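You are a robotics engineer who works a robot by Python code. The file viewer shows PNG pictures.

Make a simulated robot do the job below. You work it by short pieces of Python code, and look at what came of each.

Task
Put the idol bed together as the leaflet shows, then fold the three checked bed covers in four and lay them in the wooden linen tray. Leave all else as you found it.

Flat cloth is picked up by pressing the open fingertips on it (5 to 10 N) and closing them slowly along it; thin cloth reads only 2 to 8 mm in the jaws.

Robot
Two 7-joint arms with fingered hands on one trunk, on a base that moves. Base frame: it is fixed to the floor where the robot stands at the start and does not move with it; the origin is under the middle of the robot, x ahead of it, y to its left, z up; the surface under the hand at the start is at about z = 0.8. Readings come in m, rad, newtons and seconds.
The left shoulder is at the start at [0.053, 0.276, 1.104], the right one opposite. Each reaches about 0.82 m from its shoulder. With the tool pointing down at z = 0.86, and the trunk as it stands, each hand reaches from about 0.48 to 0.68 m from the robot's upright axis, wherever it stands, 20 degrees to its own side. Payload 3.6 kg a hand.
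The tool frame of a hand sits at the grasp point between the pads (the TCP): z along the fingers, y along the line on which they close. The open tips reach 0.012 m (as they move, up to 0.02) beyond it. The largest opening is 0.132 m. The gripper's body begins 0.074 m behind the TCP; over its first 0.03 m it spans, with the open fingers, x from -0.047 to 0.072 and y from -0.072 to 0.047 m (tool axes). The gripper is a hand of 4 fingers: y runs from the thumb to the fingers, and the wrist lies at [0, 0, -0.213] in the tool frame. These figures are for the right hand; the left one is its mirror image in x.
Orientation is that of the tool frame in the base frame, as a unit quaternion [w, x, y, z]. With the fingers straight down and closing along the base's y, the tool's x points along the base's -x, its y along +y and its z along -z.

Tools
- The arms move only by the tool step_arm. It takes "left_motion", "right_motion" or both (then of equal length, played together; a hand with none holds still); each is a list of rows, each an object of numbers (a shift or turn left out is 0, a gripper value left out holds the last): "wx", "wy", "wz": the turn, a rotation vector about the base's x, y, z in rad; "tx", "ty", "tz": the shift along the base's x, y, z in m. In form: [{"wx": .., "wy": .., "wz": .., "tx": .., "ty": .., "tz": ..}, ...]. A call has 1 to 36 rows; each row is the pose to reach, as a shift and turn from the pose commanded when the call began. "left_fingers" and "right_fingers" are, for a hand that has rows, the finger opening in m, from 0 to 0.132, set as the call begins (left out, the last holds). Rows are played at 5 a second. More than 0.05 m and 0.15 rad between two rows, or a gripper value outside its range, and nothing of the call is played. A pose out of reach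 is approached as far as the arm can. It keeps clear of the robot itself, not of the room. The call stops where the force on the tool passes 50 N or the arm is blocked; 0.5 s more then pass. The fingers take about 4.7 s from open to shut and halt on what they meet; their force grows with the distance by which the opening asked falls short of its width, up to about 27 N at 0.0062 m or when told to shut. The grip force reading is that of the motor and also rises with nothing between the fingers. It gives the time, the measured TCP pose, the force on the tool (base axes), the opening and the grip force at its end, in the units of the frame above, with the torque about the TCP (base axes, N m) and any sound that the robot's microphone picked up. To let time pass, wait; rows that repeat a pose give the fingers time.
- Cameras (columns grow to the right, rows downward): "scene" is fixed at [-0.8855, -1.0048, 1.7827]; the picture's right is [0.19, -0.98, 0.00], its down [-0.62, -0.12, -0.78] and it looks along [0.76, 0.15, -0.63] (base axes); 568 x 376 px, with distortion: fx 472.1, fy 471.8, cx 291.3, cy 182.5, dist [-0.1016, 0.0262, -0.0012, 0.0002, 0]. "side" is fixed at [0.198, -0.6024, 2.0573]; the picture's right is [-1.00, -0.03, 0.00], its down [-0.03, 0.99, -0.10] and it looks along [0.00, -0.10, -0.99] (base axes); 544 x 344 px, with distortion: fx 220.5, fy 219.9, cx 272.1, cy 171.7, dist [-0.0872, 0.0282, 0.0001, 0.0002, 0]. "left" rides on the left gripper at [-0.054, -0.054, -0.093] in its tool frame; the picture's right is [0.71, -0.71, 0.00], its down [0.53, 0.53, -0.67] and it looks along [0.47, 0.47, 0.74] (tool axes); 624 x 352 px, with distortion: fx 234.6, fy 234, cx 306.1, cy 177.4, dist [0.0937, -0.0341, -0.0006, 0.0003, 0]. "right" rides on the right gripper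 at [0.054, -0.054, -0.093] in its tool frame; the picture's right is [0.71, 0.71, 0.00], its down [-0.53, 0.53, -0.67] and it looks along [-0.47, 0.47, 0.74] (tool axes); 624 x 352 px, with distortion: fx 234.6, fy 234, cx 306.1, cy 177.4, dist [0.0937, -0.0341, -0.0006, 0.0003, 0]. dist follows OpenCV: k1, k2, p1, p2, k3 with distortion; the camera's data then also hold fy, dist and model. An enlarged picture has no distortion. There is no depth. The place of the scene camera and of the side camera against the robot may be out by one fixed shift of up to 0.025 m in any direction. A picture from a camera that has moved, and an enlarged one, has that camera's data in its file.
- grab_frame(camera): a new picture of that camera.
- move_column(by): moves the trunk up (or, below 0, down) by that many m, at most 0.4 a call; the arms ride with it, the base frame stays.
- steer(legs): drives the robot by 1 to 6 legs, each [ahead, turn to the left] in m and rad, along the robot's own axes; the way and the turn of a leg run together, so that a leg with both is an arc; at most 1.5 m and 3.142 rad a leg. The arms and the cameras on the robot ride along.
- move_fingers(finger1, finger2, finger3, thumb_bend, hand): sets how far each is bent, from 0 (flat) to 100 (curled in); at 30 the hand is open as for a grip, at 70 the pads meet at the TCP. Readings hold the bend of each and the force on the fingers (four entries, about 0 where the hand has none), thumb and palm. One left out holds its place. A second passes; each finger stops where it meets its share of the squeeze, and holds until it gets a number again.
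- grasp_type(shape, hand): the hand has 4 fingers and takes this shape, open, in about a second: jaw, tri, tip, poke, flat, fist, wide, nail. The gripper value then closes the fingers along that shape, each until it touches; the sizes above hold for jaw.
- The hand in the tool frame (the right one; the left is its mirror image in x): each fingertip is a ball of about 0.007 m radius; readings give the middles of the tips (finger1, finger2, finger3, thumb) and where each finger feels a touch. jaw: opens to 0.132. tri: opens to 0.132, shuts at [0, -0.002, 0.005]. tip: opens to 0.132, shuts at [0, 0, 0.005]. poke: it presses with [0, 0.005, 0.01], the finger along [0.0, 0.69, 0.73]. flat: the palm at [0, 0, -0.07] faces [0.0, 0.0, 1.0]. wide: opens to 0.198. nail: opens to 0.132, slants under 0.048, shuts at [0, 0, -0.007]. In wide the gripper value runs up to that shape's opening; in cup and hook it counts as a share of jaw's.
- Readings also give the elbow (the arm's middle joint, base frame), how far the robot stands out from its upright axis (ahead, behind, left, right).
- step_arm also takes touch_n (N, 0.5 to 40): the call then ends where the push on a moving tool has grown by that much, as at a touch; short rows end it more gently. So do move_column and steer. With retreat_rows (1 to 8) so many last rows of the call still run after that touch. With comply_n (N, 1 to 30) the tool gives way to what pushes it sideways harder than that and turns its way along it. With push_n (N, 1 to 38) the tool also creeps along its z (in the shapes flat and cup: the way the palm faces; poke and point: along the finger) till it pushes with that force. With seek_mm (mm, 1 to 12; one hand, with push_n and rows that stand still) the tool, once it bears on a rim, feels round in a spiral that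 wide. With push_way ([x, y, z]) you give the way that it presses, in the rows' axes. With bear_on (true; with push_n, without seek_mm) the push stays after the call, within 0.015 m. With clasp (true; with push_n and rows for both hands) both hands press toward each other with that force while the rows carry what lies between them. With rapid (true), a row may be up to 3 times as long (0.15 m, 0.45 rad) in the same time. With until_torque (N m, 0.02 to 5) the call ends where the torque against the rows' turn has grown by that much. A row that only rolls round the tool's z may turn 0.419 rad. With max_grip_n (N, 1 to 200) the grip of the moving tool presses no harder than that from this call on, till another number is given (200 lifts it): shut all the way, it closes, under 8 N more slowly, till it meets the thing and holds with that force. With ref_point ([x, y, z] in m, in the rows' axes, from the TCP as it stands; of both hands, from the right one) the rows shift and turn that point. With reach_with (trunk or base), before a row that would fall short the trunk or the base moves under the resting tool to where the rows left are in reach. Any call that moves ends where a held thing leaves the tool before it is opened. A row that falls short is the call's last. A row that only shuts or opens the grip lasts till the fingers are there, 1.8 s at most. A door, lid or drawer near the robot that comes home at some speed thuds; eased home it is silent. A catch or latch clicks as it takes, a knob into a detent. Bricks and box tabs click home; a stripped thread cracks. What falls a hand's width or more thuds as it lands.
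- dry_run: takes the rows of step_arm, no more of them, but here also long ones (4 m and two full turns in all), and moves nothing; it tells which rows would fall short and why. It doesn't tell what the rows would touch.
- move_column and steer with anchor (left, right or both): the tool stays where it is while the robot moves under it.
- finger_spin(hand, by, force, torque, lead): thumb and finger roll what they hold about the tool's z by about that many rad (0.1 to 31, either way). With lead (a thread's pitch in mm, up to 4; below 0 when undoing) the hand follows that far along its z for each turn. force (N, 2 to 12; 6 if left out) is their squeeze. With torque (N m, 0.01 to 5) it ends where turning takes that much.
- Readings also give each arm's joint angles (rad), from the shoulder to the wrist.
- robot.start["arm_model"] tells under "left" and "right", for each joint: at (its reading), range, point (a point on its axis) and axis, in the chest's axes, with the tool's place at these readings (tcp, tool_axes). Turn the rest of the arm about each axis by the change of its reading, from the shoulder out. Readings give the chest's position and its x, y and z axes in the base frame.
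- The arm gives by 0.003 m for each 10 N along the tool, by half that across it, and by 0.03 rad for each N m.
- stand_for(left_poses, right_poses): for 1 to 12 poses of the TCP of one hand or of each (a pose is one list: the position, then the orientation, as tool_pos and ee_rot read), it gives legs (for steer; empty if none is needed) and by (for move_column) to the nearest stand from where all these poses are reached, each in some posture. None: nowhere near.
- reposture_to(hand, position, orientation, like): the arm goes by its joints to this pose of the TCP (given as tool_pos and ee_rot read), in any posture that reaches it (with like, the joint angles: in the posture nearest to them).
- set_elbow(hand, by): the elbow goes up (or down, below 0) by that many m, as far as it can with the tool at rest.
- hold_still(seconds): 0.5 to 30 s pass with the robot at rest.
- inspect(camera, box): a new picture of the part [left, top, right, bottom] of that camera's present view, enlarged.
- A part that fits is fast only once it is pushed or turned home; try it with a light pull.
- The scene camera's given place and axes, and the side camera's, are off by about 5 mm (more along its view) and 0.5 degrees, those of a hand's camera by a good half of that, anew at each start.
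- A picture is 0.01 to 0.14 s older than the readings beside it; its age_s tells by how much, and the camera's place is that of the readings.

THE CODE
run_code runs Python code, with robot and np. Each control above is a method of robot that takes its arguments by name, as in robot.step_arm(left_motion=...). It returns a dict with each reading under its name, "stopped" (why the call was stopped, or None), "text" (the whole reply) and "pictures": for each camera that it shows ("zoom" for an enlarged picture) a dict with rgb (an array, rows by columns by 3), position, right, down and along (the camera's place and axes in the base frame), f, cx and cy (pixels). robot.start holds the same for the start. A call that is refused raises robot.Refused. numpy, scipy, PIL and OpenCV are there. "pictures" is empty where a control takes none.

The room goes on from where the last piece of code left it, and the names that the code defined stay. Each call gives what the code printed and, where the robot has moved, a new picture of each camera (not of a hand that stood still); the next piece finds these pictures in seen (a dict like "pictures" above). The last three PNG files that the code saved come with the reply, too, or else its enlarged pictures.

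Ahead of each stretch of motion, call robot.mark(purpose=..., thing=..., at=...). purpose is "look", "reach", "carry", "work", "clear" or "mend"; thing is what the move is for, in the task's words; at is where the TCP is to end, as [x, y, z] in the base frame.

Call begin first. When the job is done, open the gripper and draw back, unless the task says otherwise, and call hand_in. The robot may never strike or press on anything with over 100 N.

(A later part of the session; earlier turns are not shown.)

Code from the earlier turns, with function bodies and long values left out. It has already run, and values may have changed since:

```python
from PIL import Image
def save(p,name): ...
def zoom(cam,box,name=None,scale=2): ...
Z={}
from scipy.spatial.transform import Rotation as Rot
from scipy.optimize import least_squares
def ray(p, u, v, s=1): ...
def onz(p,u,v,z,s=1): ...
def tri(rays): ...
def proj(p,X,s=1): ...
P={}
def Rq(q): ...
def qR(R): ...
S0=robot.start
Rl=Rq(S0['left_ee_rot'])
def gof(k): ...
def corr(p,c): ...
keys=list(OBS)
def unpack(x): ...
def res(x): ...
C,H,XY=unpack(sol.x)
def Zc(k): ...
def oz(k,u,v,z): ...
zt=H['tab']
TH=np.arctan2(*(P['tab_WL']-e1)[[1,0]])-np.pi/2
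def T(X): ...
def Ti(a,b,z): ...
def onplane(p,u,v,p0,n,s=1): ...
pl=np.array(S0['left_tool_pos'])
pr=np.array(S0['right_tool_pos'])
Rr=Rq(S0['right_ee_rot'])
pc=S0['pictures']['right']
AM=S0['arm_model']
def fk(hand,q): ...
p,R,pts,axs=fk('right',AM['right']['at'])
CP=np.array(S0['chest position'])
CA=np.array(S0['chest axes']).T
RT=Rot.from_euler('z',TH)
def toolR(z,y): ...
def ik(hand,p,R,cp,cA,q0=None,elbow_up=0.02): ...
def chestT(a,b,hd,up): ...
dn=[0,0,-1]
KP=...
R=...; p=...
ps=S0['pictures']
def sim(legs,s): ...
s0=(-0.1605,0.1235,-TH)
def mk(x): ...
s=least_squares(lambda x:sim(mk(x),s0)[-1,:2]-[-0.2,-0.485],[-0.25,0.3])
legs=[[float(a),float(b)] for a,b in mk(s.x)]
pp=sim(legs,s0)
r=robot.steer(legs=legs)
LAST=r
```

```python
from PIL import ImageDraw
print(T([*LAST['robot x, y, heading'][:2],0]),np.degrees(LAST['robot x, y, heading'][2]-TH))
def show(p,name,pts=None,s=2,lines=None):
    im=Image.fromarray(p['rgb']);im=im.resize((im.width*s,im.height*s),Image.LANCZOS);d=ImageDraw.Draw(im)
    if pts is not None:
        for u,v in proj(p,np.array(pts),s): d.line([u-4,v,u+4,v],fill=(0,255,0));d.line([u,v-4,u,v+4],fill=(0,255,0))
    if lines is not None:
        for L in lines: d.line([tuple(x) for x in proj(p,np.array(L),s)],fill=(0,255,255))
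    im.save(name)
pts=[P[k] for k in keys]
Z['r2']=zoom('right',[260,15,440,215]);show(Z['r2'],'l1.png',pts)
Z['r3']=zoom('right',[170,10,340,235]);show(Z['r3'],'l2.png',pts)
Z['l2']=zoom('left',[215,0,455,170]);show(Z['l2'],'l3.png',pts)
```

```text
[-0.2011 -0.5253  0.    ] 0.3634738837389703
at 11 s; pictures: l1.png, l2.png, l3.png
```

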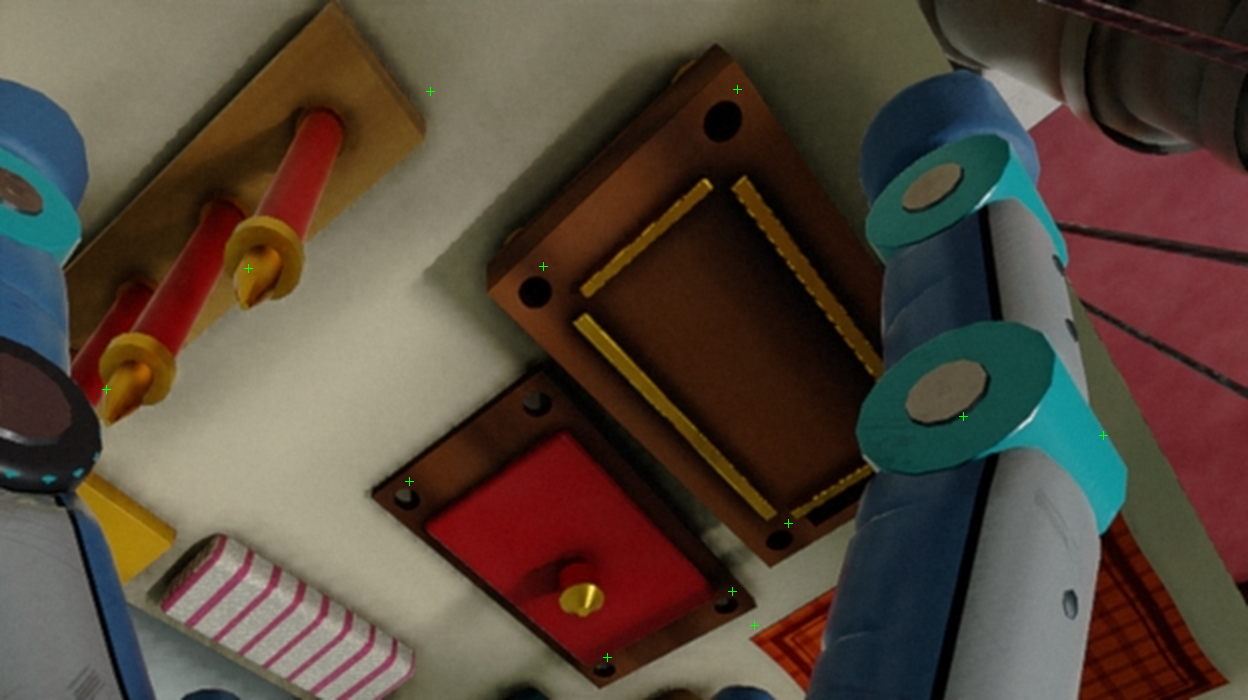

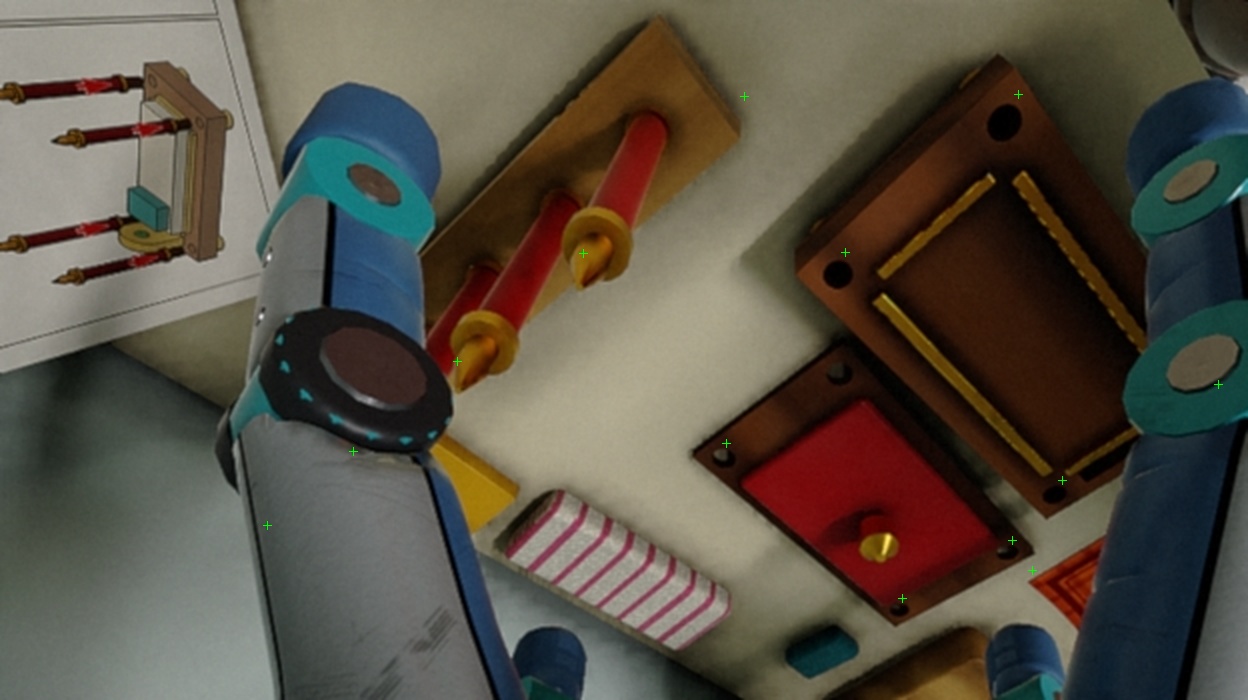

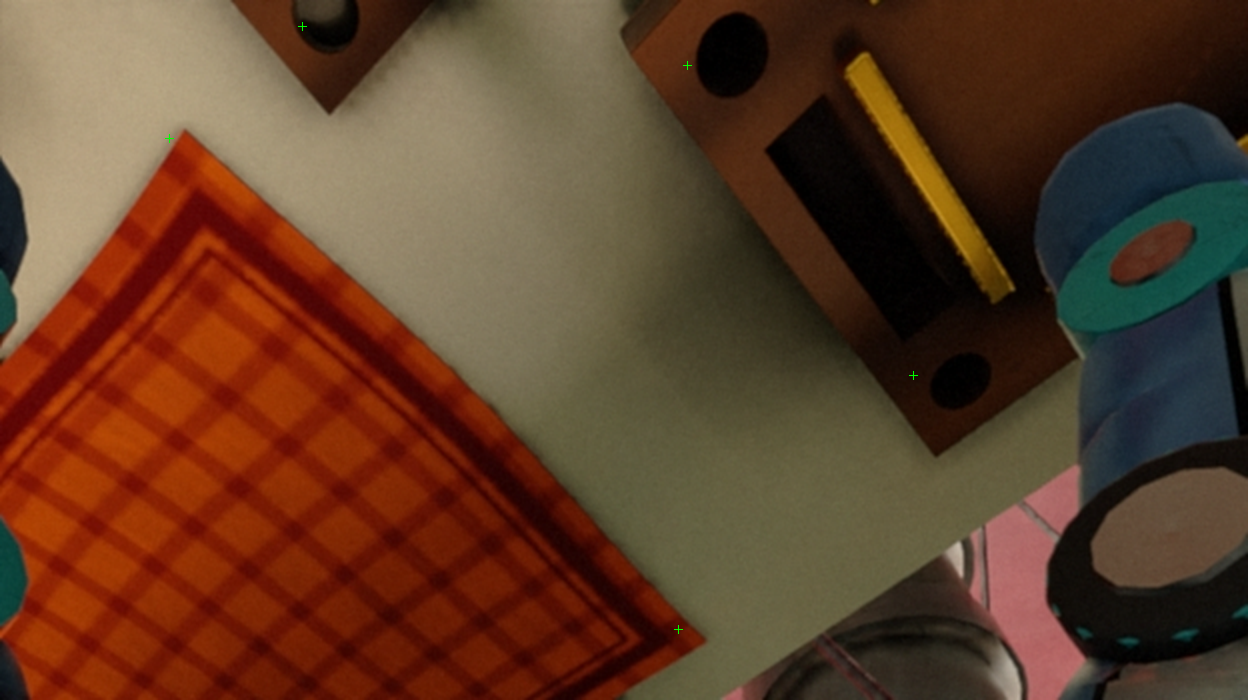

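```python
VIEWS={}
def keep(name,z,hand,r=None):
    r=r or LAST
    VIEWS[name]=dict(pic=z,hand=hand,p=np.array(r[hand+'_tool_pos']),R=Rq(r[hand+'_ee_rot']),base=np.array(r['robot x, y, heading']));Z[name]=z
keep('r2',Z['r2'],'right');keep('r3',Z['r3'],'right');keep('l2',Z['l2'],'left')
keep('r0',Z['r0'],'right',S0);keep('r1',Z['r1'],'right',S0)
Z['rf_a']=zoom('right',[120,25,280,290]);Z['rf_b']=zoom('right',[360,25,520,290]);Z['lf_a']=zoom('left',[95,15,255,290]);Z['lf_b']=zoom('left',[365,15,535,290])
keep('r_full',robot.grab_frame(camera='right')['pictures']['right'],'right');keep('l_full',robot.grab_frame(camera='left')['pictures']['left'],'left')
FT0={h:np.array(LAST[h+'_fingertips']) for h in('left','right')}
robot.mark(purpose='reach',thing='headboard of the idol bed',at=[float(v) for v in Ti(0.39,-0.864,0.81)])
r=robot.grasp_type(shape='poke',hand='right');LAST=r
def brief(r,h):
    print('t',r['t'],'stopped',r['stopped'],h,'T',T(r[h+'_tool_pos']),'F',r[h+'_force'],'Tq',r[h+'_torque'],'open',r[h+'_opening'],'grip',r[h+'_grip_force'],r[h+'_shape'],'bend',r[h+'_bend'],'ff',r[h+'_finger forces'],'\n tips',r[h+'_fingertips'],'\n q',r[h+'_joint angles'],'elbow',T(r[h+'_elbow']))
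brief(r,'right')
zoom('scene',[340,90,430,165],'l1.png');
```

```text
t 12.4 stopped None right T [ 0.1348 -0.8714  1.0526] F [0.0, 0.0, -0.3] Tq [0.01, 0.0, 0.0] open 0.0 grip 0.1 poke bend [78.0, 76.0, 78.0, 92.0] ff [0.0, 0.0, 0.0, 0.0, 0.0, 0.0] 
 tips [[0.0169, 0.0, -0.0262], [-0.0009, 0.0179, -0.0253], [-0.0175, -0.0001, -0.0253], [-0.0001, 0.0, 0.0054]] 
 q [1.712, 1.689, -1.173, 2.178, 2.07, -1.712, -0.649] elbow [-0.0578 -1.0829  1.211 ]
at 12 s; pictures: scene, right, side, l1.png
```

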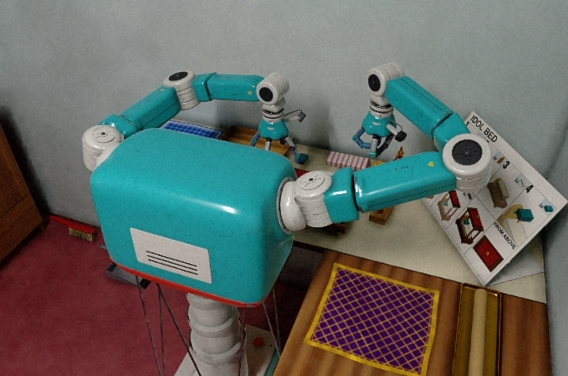

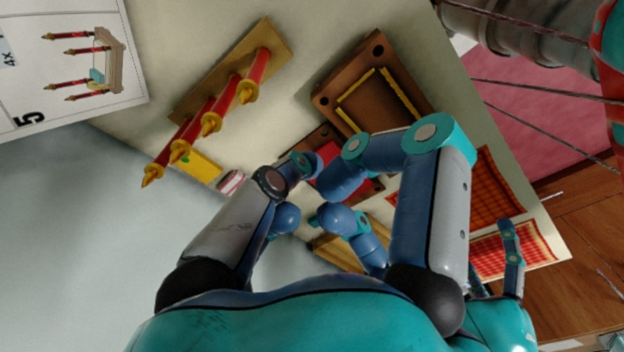

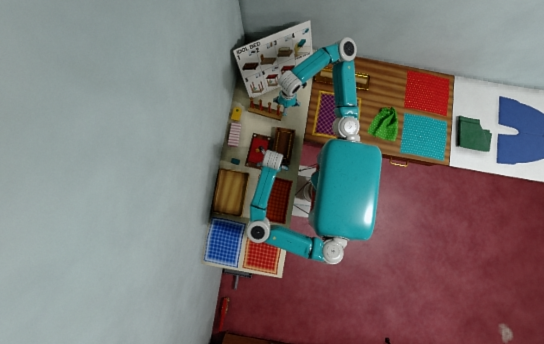

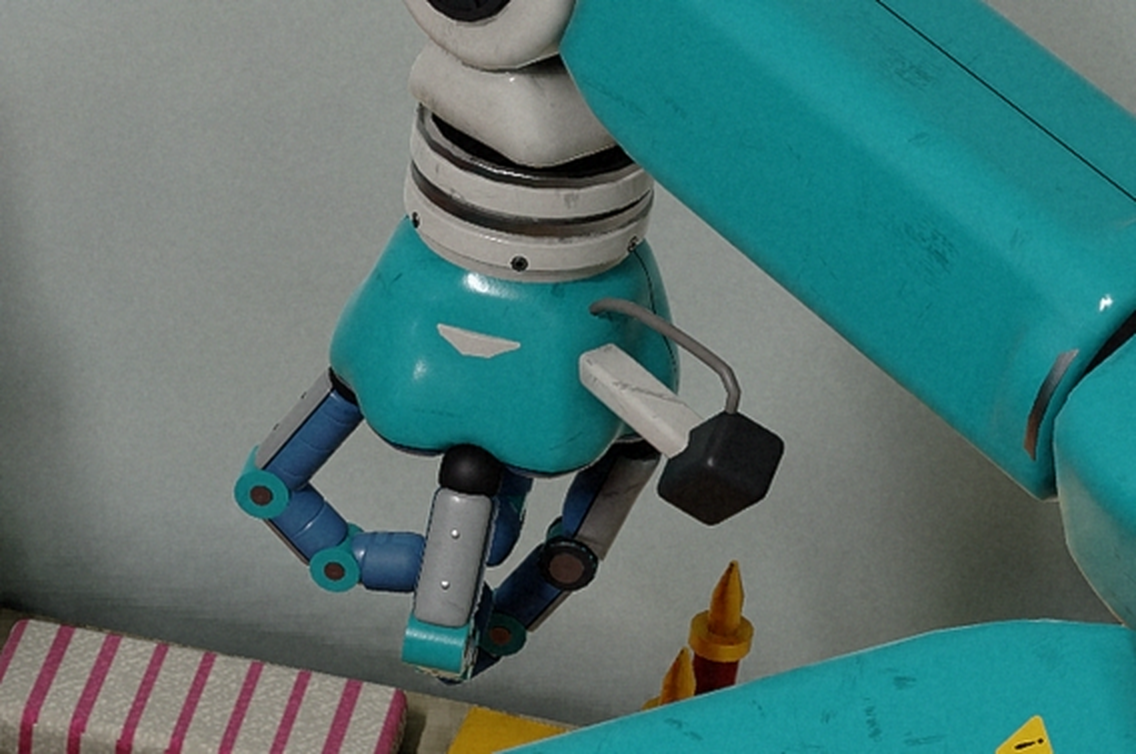

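```python
CC={'right':np.zeros(6),'left':np.zeros(6)}  # camera corrections in tool frame
def toolcam(V,c=None):
    p=V['pic'];q=dict(p);Ri=V['R'].inv();c=CC[V['hand']] if c is None else c;Rc=Rot.from_rotvec(c[3:])
    q['position']=Ri.apply(np.array(p['position'])-V['p'])+c[:3]
    for a in('right','down','along'): q[a]=Rc.apply(Ri.apply(p[a]))
    return q
for k,h in [('rf_a','right'),('rf_b','right'),('lf_a','left'),('lf_b','left')]: keep(k,Z[k],h)
def ball(cam,c,r=0.007):
    d=c-cam['position'];d/=np.linalg.norm(d);u=np.cross(d,[0.3,0.2,1]);u/=np.linalg.norm(u);v=np.cross(d,u)
    return [c+r*(u*np.cos(t)+v*np.sin(t)) for t in np.linspace(0,2*np.pi,30)]
for k,n in(('rf_a','l1.png'),('rf_b','l2.png'),('lf_a','l3.png')):
    cam=toolcam(VIEWS[k]);print(cam['position'],cam['along']);show(cam,n,FT0[VIEWS[k]['hand']],lines=[ball(cam,c) for c in FT0[VIEWS[k]['hand']]])
```

```text
[ 0.0533 -0.054  -0.0932] [-0.4724  0.4731  0.7438]
[ 0.0533 -0.054  -0.0932] [-0.4724  0.4731  0.7438]
[-0.0547 -0.0526 -0.094 ] [0.4738 0.4718 0.7437]
at 12 s; pictures: l1.png, l2.png, l3.png
```

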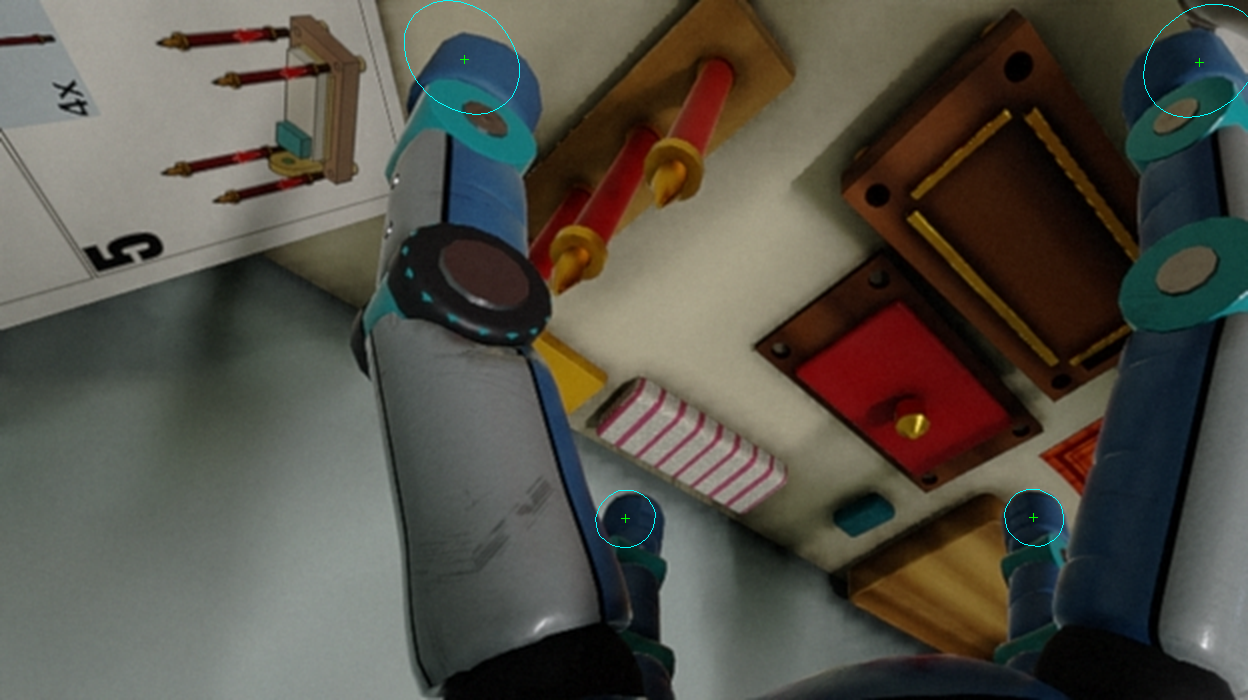

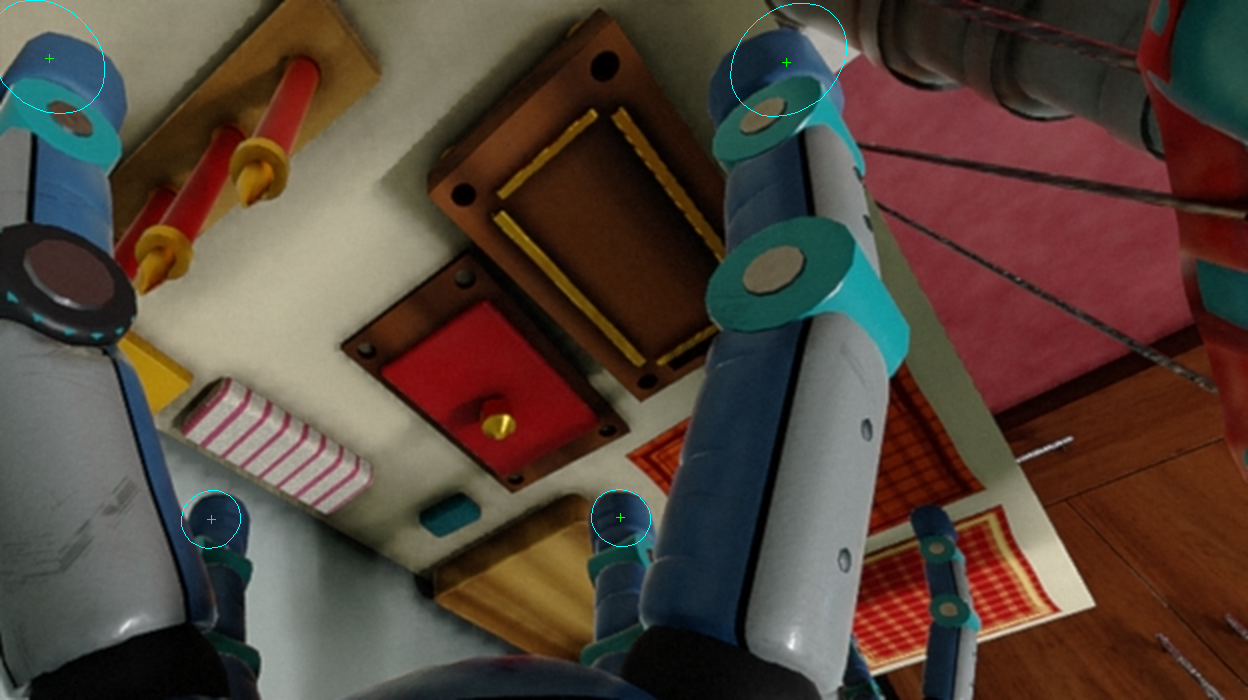

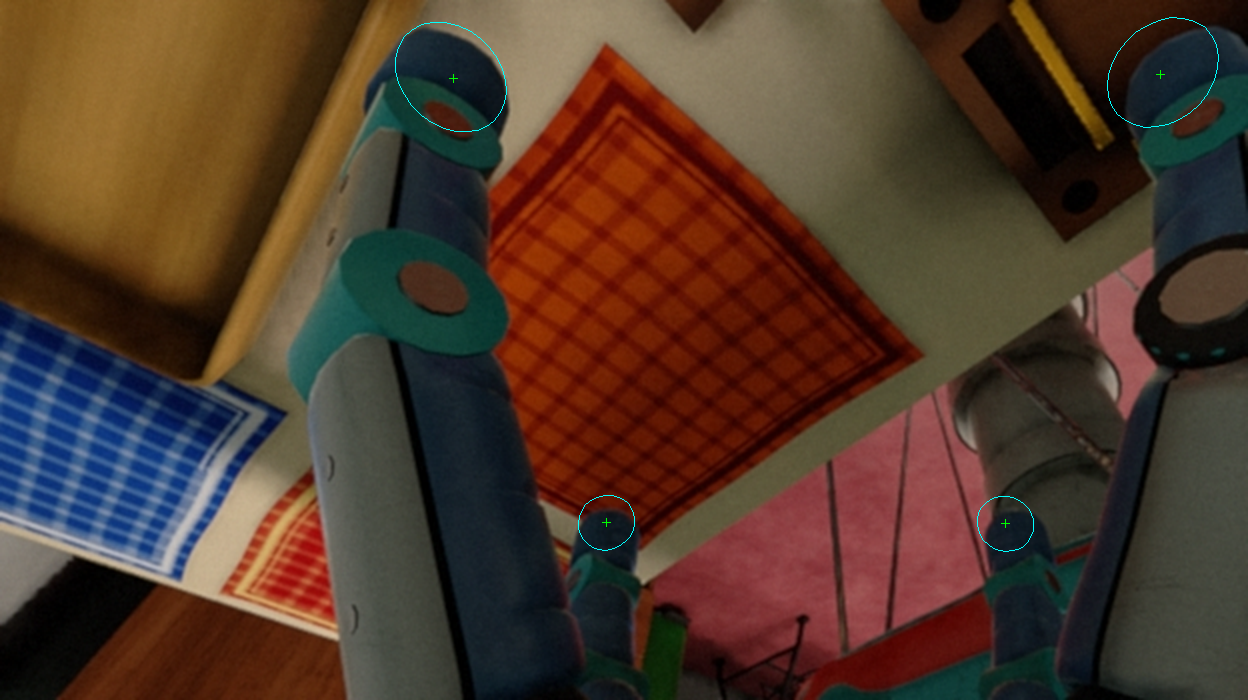

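```python
FO={'right':[('rf_a',3,477,90),('rf_b',0,773,87),('rf_a',2,633,522),('rf_a',1,1034,520)],'left':[('lf_a',0,437,85),('lf_a',3,1180,84),('lf_a',1,607,537),('lf_a',2,1013,537)]}
for h in FO:
    def f(c): return np.r_[c[:3]/0.003,c[3:]/0.005,np.concatenate([(proj(toolcam(VIEWS[k],c),FT0[h][i],2)[0]-[u,v])/3 for k,i,u,v in FO[h]])]
    s=least_squares(f,np.zeros(6),x_scale=0.003);CC[h]=s.x;print(h,s.x,s.fun[6:]*3)
def wcam(name):
    V=VIEWS[name];q=toolcam(V);q['position']=V['p']+V['R'].apply(q['position'])
    for a in('right','down','along'): q[a]=V['R'].apply(q[a])
    return q
HO={'r2':dict(hole_FN=(722,121),hole_FW=(535,292),hole_HW=(779,540),can_FW=(405,497),can_HW=(604,669),can_HN=(726,604),p1=(247,309),p2=(108,425),or_WR=(750,638),or_NR=(1228,683)),
'l2':dict(hole_HW=(732,55),hole_HN=(960,381),or_WR=(185,129),or_NR=(707,640)),
'lf_a':dict(or_WL=(0,0))}
HO['lf_a']=dict(blue_NR=(289,412),blue_NL=(180,580),red_WL=(221,594),or_NR=(923,355),or_WR=(605,43))
HO['rf_b']=dict(tab_NL=(1095,605),red_NL=(1060,611))
def fitworld(names,prior=0.01):
    c0=np.array([0.2,-0.85,0.83])
    def f(x):
        r=[x[:3]/prior,x[3:]/0.008]
        for n in names:
            cam=wcam(n)
            for k,(u,v) in HO[n].items():
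                X=c0+x[:3]+Rot.from_rotvec(x[3:]).apply(P[k]-c0);o,d=ray(cam,u,v,2);r.append(np.cross(X-o,d)/(0.0007+0.002*np.linalg.norm(X-o)))
        return np.concatenate(r)
    s=least_squares(f,np.zeros(6),x_scale=0.003);return s.x,s.cost
for n in(['r2'],['r2','rf_b'],['l2'],['l2','lf_a']):
    x,c=fitworld(n);print(n,RT.inv().apply(x[:3]),x[3:],c)
```

```text
right [ 0.0029 -0.0028 -0.0012 -0.0017 -0.0008  0.0047] [ 1.4422 -2.1306  0.1866 -0.3049 -0.3225  2.111  -2.5092  1.5807]
left [-0.0001  0.0003  0.0051 -0.0012  0.0008  0.0005] [ 2.6197  1.44   -0.2016 -2.6543 -3.1988  0.1443 -1.2941  1.2154]
['r2'] [0.0068 0.0063 0.0219] [ 0.0927  0.1245 -0.0569] 1495.1742185658354
['r2', 'rf_b'] [0.0013 0.0009 0.0223] [ 0.0134  0.0772 -0.036 ] 1908.4636768396763
['l2'] [-0.0026 -0.0062  0.0049] [-0.0007  0.0017 -0.    ] 0.7607443450892694
['l2', 'lf_a'] [-0.0024 -0.0061  0.0056] [-0.0067  0.0043 -0.0014] 1.8070293933261756
at 12 s; pictures: none, as the robot has not moved
```

```python
HO['r2'].pop('or_NR')
for n in(['r2'],['r2','rf_b'],['l2'],['l2','lf_a']):
    x,c=fitworld(n);print(n,RT.inv().apply(x[:3]),x[3:],c)
from scipy.spatial.transform import Slerp
from scipy.interpolate import CubicSpline,PchipInterpolator
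CMD={h:(np.array(LAST[h+'_tool_pos']),Rq(LAST[h+'_ee_rot'])) for h in('left','right')}
def W(p,R=None):
    # table-frame pose -> base pose
    return (Ti(*p),None if R is None else RT*R)
def path(h,wps,n=None,step=0.035,rstep=0.12,smooth=True,ease=True):
    ps=[CMD[h][0]];Rs=[CMD[h][1]]
    for p,R in wps: ps.append(np.array(p,float));Rs.append(Rs[-1] if R is None else R)
    ps=np.array(ps);seg=[max(np.linalg.norm(ps[i+1]-ps[i])/step,(Rs[i+1]*Rs[i].inv()).magnitude()/rstep,1e-3) for i in range(len(ps)-1)]
    s=np.r_[0,np.cumsum(seg)];N=n or max(1,int(np.ceil(s[-1]*(1.12 if ease else 1))))
    u=np.arange(1,N+1)/N
    if ease and N>3: u=u-0.15*np.sin(2*np.pi*u)/(2*np.pi)
    u=np.clip(u*s[-1],0,s[-1])
    pp=PchipInterpolator(s,ps)(u) if smooth and len(ps)>2 else np.stack([np.interp(u,s,ps[:,i]) for i in range(3)],1)
    RR=Slerp(s,Rot.concatenate(Rs))(u)
    return [(pp[i],RR[i]) for i in range(N)]
def rows(h,poses):
    p0,R0=CMD[h];out=[];prev=np.zeros(3)
    for p,R in poses:
        w=(R*R0.inv()).as_rotvec();a=np.linalg.norm(w)
        if a>1e-6:
            w2=w*(a-2*np.pi)/a
            if np.linalg.norm(w2-prev)<np.linalg.norm(w-prev): w=w2
        prev=w;t=p-p0
        out.append(dict(wx=float(w[0]),wy=float(w[1]),wz=float(w[2]),tx=float(t[0]),ty=float(t[1]),tz=float(t[2])))
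    return out
def dry(**hp):
    r=robot.dry_run(**{h+'_motion':rows(h,p) for h,p in hp.items()});print(r['text']);return r
def go(left=None,right=None,quiet=False,**kw):
    global LAST
    hp={h:p for h,p in(('left',left),('right',right)) if p is not None}
    r=robot.step_arm(**{h+'_motion':rows(h,p) for h,p in hp.items()},**kw);LAST=r
    for h,p in hp.items():
        pm=np.array(r[h+'_tool_pos']);Rm=Rq(r[h+'_ee_rot'])
        e=pm-p[-1][0];er=(Rm*p[-1][1].inv()).magnitude()
        if r['stopped'] or 'push_n' in kw or 'comply_n' in kw or np.linalg.norm(e)>0.006 or er>0.05: CMD[h]=(pm,Rm if (er>0.02) else p[-1][1])
        else: CMD[h]=p[-1]
        if not quiet: brief(r,h);print(' err',RT.inv().apply(e),round(er,4))
    extra=[l for l in r['text'].split('\n') if not l.startswith(('left_','right_','t:','trunk','robot x','stands','chest'))]
    if extra and not quiet: print(extra)
    return r
def mark(pur,thing,at): robot.mark(purpose=pur,thing=thing,at=[float(v) for v in at])
RA=toolR(dn,[1,0,0])
pth=path('right',[W([0.30,-0.85,1.02],toolR(dn,[1,0.35,0])),W([0.385,-0.86,0.88],RA)]);print(len(pth));dry(right=pth)
dry(right=path('right',[W([0.30,-0.85,1.02],toolR(dn,[1,0.35,0])),W([0.385,-0.86,0.88],RA),W([0.40,-0.862,0.81],RA)]));
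```

```text
['r2'] [0.0067 0.0025 0.002 ] [ 0.0028 -0.0037 -0.0011] 1.142783498584577
['r2', 'rf_b'] [0.0067 0.0026 0.002 ] [ 0.0046 -0.0028 -0.0005] 1.284023404863261
['l2'] [-0.0026 -0.0062  0.0049] [-0.0007  0.0017 -0.    ] 0.7607443450892694
['l2', 'lf_a'] [-0.0024 -0.0061  0.0056] [-0.0067  0.0043 -0.0014] 1.8070293933261756
17
every row is in reach
right fingertips at the last pose, as now bent (base frame): [[0.405, -1.033, 0.907], [0.421, -1.052, 0.906], [0.4, -1.066, 0.907], [0.403, -1.049, 0.876]]
every row is in reach
right fingertips at the last pose, as now bent (base frame): [[0.42, -1.037, 0.837], [0.435, -1.056, 0.836], [0.415, -1.07, 0.837], [0.417, -1.053, 0.806]]
at 12 s; pictures: scene, side
```

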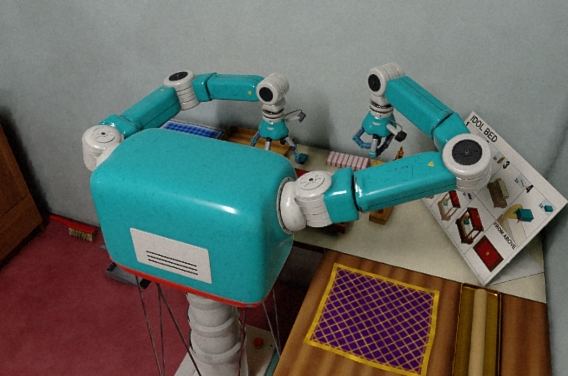

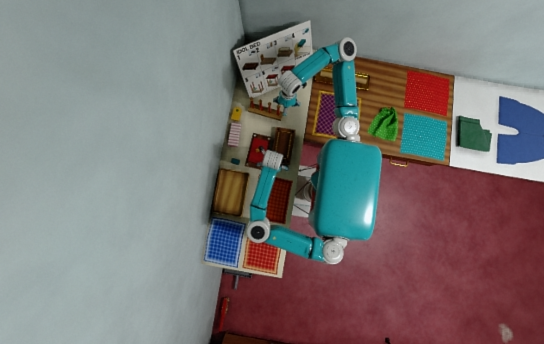

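```python
mark('reach','headboard of the idol bed',Ti(0.405,-0.861,0.81))
r=robot.move_fingers(finger2=44,thumb_bend=56,hand='right');LAST=r;brief(r,'right')
pth=path('right',[W([0.32,-0.84,1.02],toolR(dn,[1,0.3,0])),W([0.385,-0.85,0.95],RA),W([0.397,-0.859,0.865],RA)])
r=go(right=pth,touch_n=None) if False else go(right=pth)
keep('r4',zoom('right',[190,40,430,260]),'right')
zoom('scene',[330,90,430,190],'l2.png');
cam=toolcam(VIEWS['r4']);show(cam,'l1.png',LAST['right_fingertips'],lines=[ball(cam,np.array(c)) for c in LAST['right_fingertips']])
```

```text
t 14.5 stopped None right T [ 0.1332 -0.8708  1.0542] F [0.2, -0.1, -0.1] Tq [0.03, 0.03, 0.0] open 0.0281 grip 0.1 fingers bend [76.0, 53.0, 76.0, 57.0] ff [0.0, 0.1, 0.0, 0.0, 0.1, 0.1] 
 tips [[0.0194, 0.0007, -0.0268], [-0.0001, 0.0368, -0.0008], [-0.0188, -0.0002, -0.0271], [-0.0005, -0.0252, 0.0019]] 
 q [1.716, 1.691, -1.169, 2.18, 2.075, -1.716, -0.648] elbow [-0.058  -1.0819  1.212 ]
t 18.6 stopped None right T [ 0.3938 -0.8587  0.8663] F [-8.2, 1.2, 1.8] Tq [-0.07, -0.45, 0.0] open 0.0331 grip 4.6 fingers bend [76.0, 45.0, 76.0, 56.0] ff [0.1, 8.3, 0.0, 0.0, 0.0, 0.1] 
 tips [[0.0194, 0.0007, -0.0268], [-0.0003, 0.0483, 0.0053], [-0.0188, -0.0002, -0.0271], [0.0003, -0.0303, 0.0053]] 
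 q [1.494, 0.935, -1.452, 1.105, 1.723, -1.417, 0.464] elbow [ 0.1238 -0.9605  1.1179]
 err [-0.0032  0.0003  0.0013] 0.0072
["right joints allow a turn about the tool's z of: [2.618, -3.316]"]
at 19 s; pictures: scene, right, side, l2.png, l1.png
```

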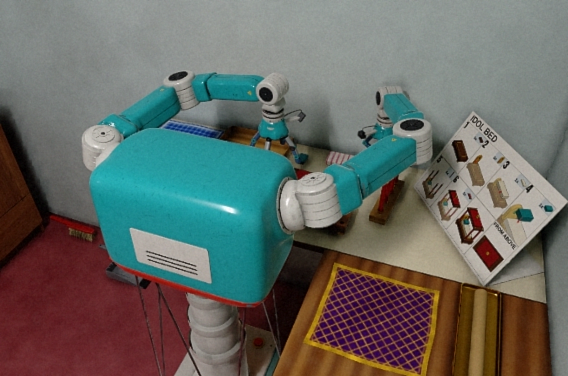

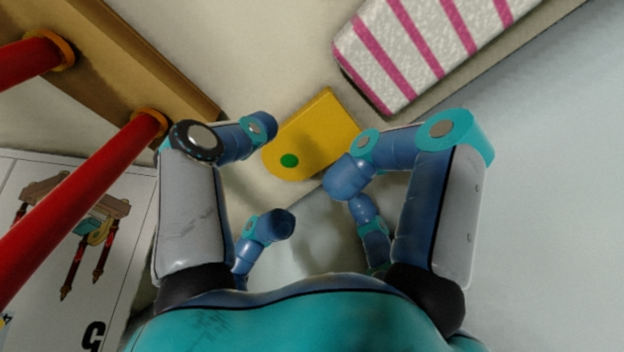

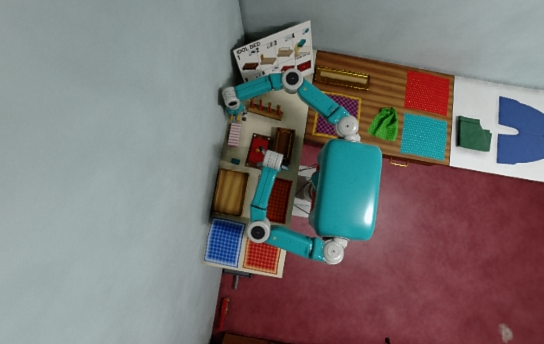

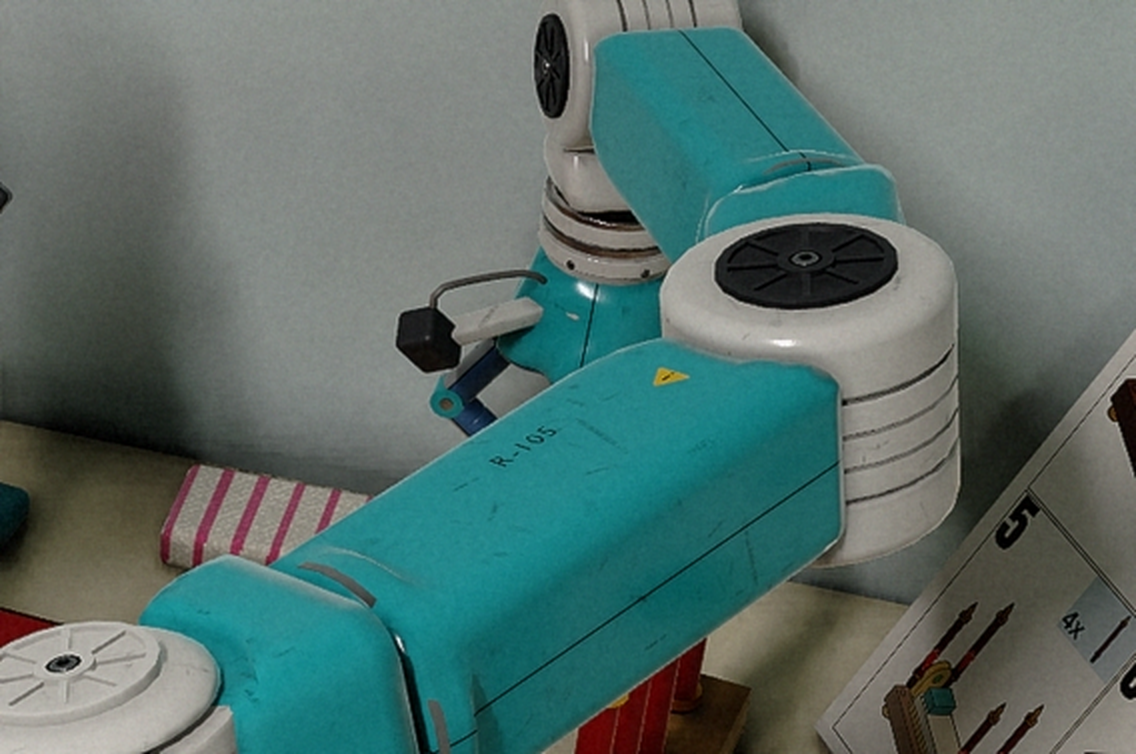

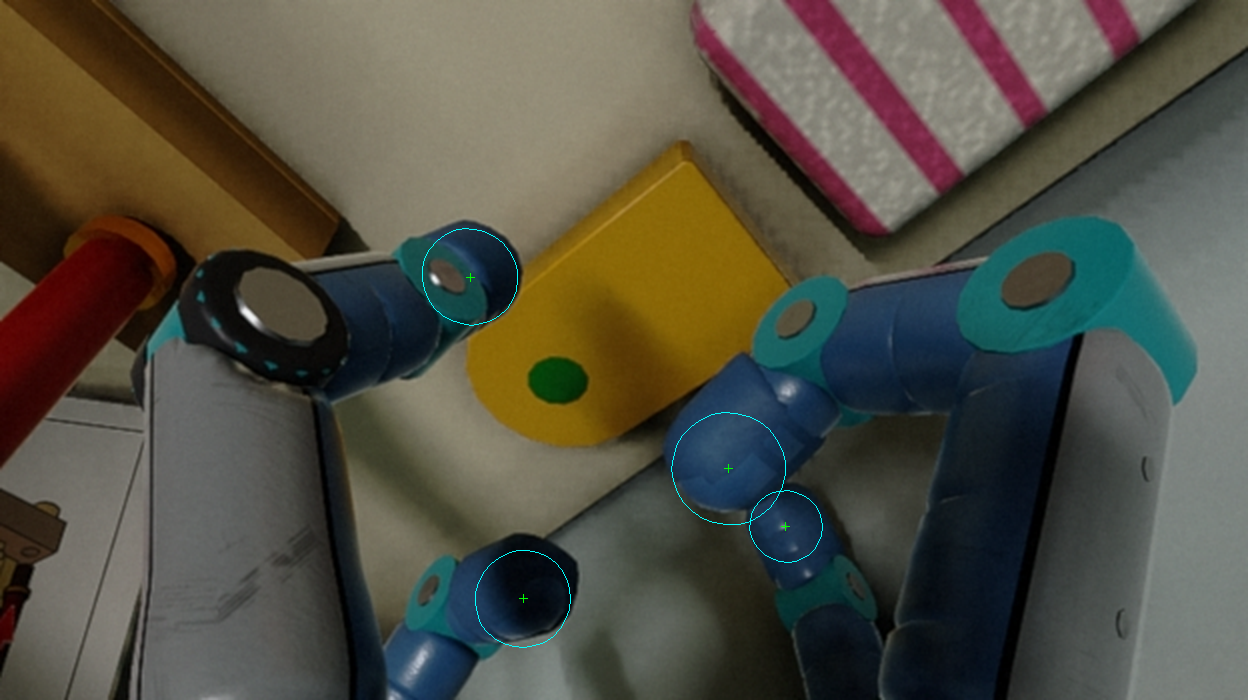

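```python
cam=wcam('r4');zr=0.797
def ot(n,u,v,z): return T(onz(wcam(n),u,v,z,2))
for nm,(u,v) in dict(e1=(1248,47),e2=(985,230),e3=(550,535),e4=(655,462),hbbot=(686,141),matend=(880,236),matend2=(715,75)).items(): print(nm,ot('r4',u,v,zr))
for nm,(u,v) in dict(br=(681,161),dot=(558,380),ne=(530,283),be=(790,283),we=(690,390),we2=(640,425)).items(): print(nm,ot('r4',u,v,zr+0.013))
mark('mend','headboard of the idol bed',Ti(0.389,-0.859,0.862))
r=go(right=path('right',[W([0.389,-0.859,0.862])],n=2))
```

```text
e1 [ 0.4588 -0.7442  0.797 ]
e2 [ 0.4586 -0.8     0.797 ]
e3 [ 0.4587 -0.953   0.797 ]
e4 [ 0.4588 -0.9058  0.797 ]
hbbot [ 0.3932 -0.8353  0.797 ]
matend [ 0.4424 -0.8181  0.797 ]
matend2 [ 0.3873 -0.8223  0.797 ]
br [ 0.391  -0.8361  0.81  ]
dot [ 0.4108 -0.895   0.81  ]
ne [ 0.3877 -0.8788  0.81  ]
be [ 0.4296 -0.8375  0.81  ]
we [ 0.4368 -0.8739  0.81  ]
we2 [ 0.4363 -0.891   0.81  ]
t 19.6 stopped None right T [ 0.3882 -0.8591  0.8624] F [0.1, -0.1, 0.1] Tq [0.01, 0.01, 0.0] open 0.0331 grip 0.0 fingers bend [76.0, 44.0, 76.0, 56.0] ff [0.1, 0.0, 0.0, 0.0, 0.0, 0.0] 
 tips [[0.0194, 0.0007, -0.0268], [-0.0002, 0.0486, 0.004], [-0.0188, -0.0002, -0.0271], [0.0003, -0.0303, 0.0053]] 
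 q [1.485, 0.953, -1.45, 1.141, 1.723, -1.415, 0.482] elbow [ 0.1216 -0.966   1.118 ]
 err [-0.0008 -0.0001  0.0004] 0.0021
["right joints allow a turn about the tool's z of: [2.443, -3.491]"]
at 20 s; pictures: scene, right, side
```

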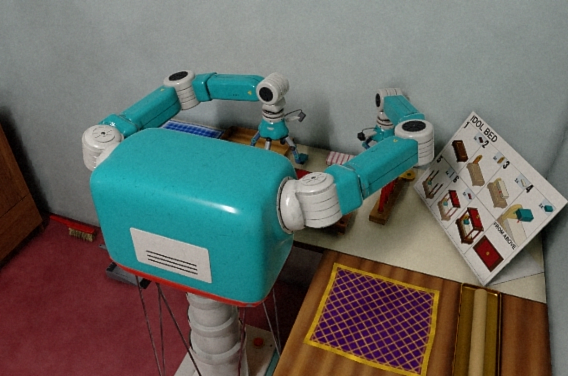

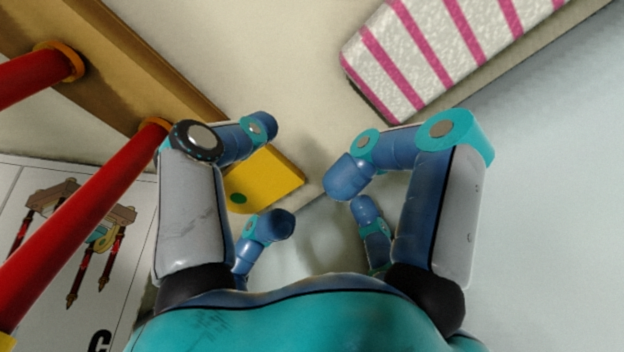

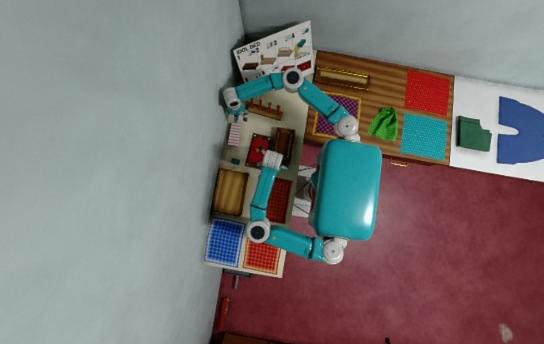

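```python
keep('r5',zoom('right',[190,90,370,250]),'right');show(wcam('r5'),'l1.png')
zoom('side',[210,85,290,150],'l2.png');
keep('r5f',zoom('right',[0,0,624,352]),'right');show(wcam('r5f'),'l3.png',[P[k]+RT.apply([0.003,0.002,0.002]) for k in keys])
```

```text
at 20 s; pictures: l1.png, l2.png, l3.png
```

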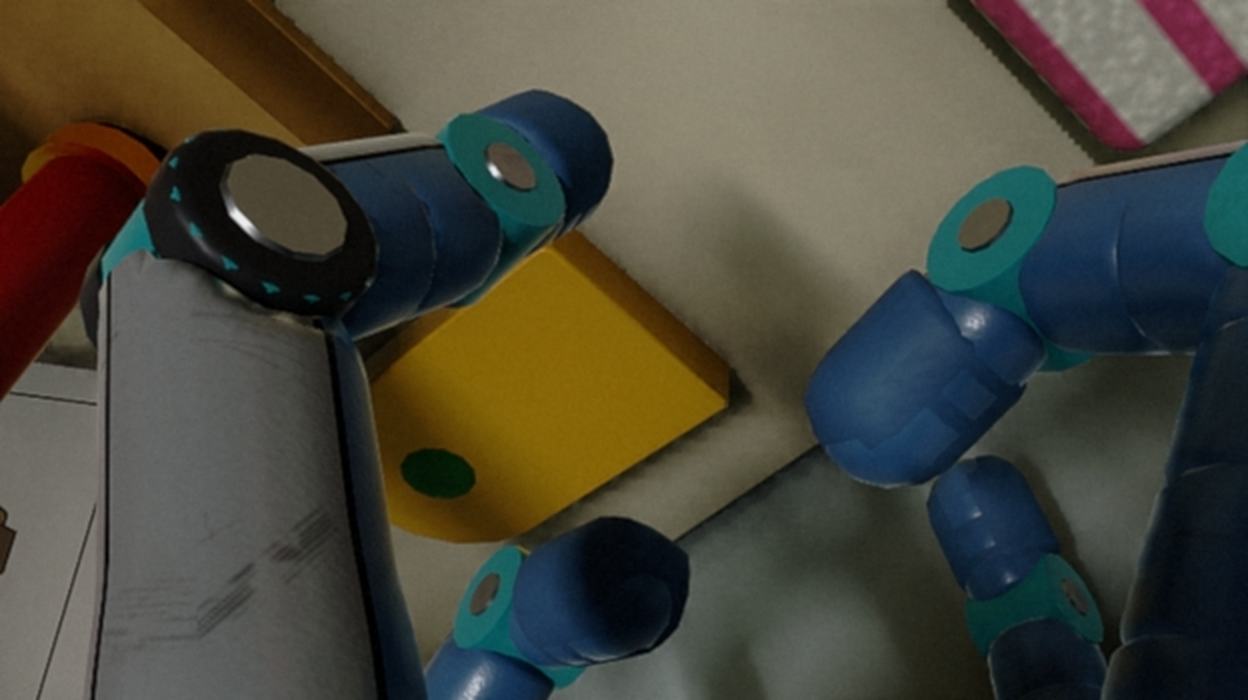

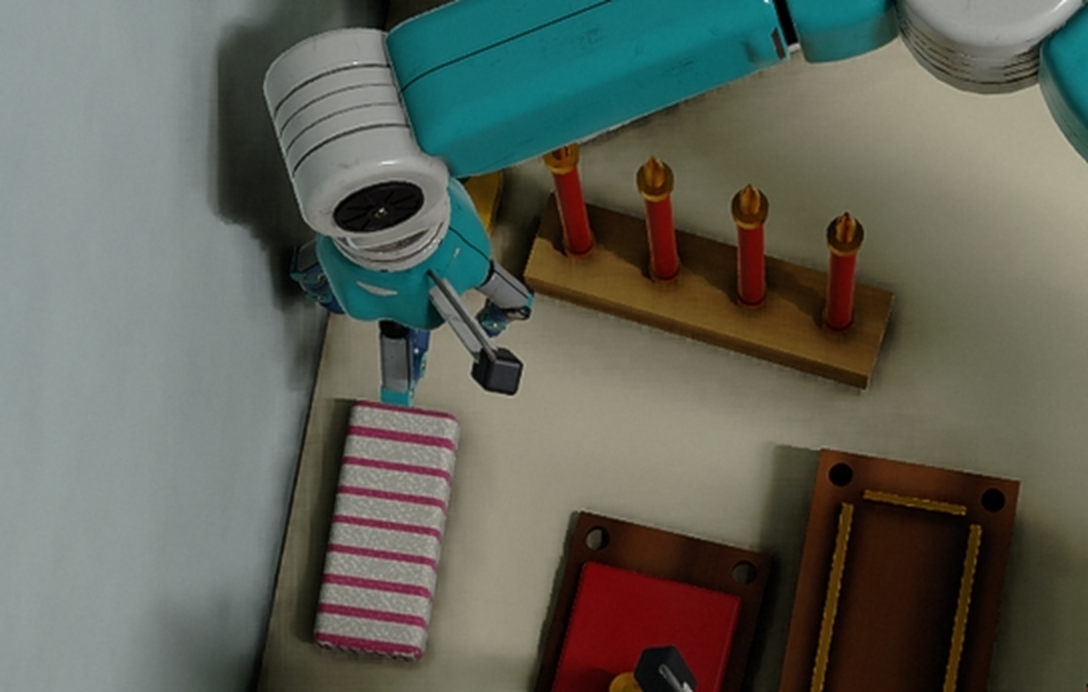

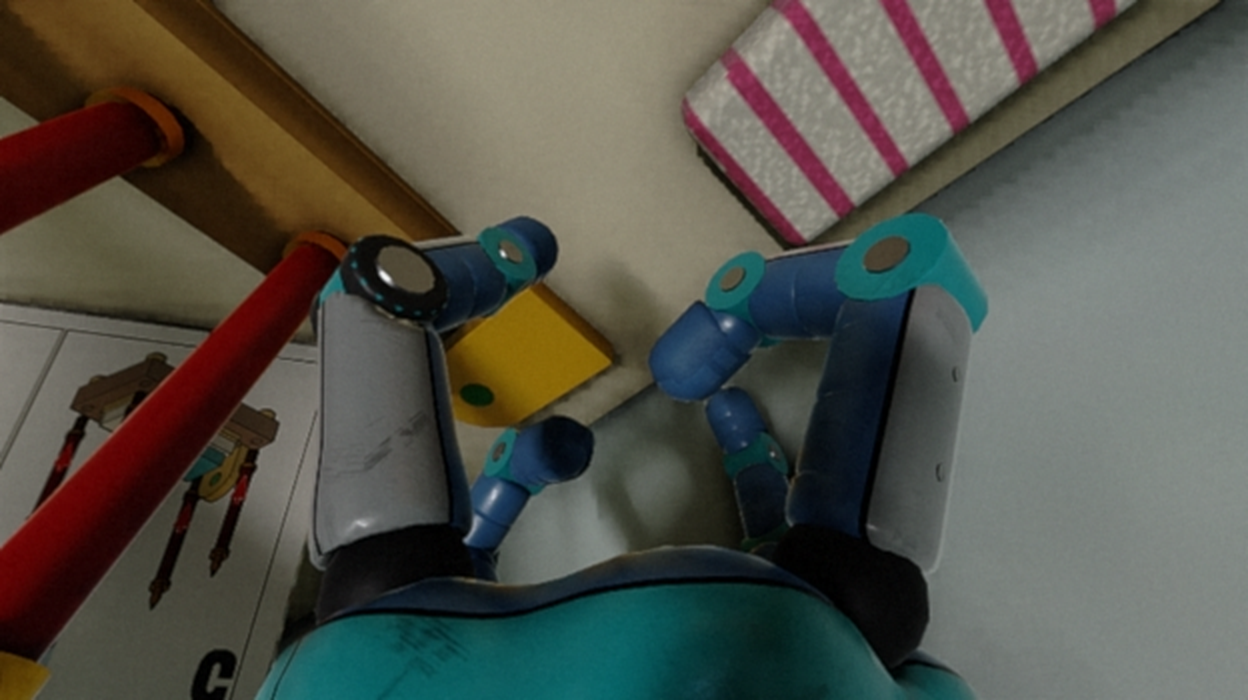

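```python
for nm,(u,v) in dict(e1=(820,443),e2=(680,537),bn=(575,230),bw=(730,367),rackc=(403,131)).items(): print(nm,ot('r5',u,v,zr))
for nm,(u,v) in dict(bn=(549,247),bw=(728,405),dot=(438,473),ne=(375,380),we=(520,535),we2=(620,474)).items(): print(nm,ot('r5',u,v,zr+0.013))
print('post4 base',ot('r5f',318,262,zr+0.024),'post3 base',ot('r5f',133,128,zr+0.024),'leaf',ot('r5f',318,345,zr),ot('r5f',0,305,zr))
print(T(oz('t_hb',643,212,zt)),T(oz('t_hb',675,102,zt+0.022)))
Z['tq']=zoom('side',[210,85,290,150]);print('tip4',T(oz('tq',563,135,0.9652)),'tip3',T(oz('tq',655,156,0.9652)),'tip1',T(oz('tq',847,212,0.9652)))
```

```text
e1 [ 0.459  -0.9042  0.797 ]
e2 [ 0.4588 -0.9493  0.797 ]
bn [ 0.3859 -0.8986  0.797 ]
bw [ 0.4294 -0.9023  0.797 ]
rackc [ 0.3524 -0.9035  0.797 ]
bn [ 0.3805 -0.8966  0.81  ]
bw [ 0.4281 -0.9015  0.81  ]
dot [ 0.399  -0.9574  0.81  ]
ne [ 0.3758 -0.9441  0.81  ]
we [ 0.4231 -0.9616  0.81  ]
we2 [ 0.4259 -0.9312  0.81  ]
post4 base [ 0.3218 -0.929   0.821 ] post3 base [ 0.2699 -0.9226  0.821 ] leaf [ 0.3372 -0.993   0.797 ] [ 0.2362 -1.0626  0.797 ]
[ 0.3499 -0.9064  0.7947] [ 0.3405 -0.954   0.8167]
tip4 [ 0.3141 -0.9229  0.9652] tip3 [ 0.2674 -0.9197  0.9652] tip1 [ 0.1692 -0.9069  0.9652]
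at 20 s; pictures: 054_zoom.png
```

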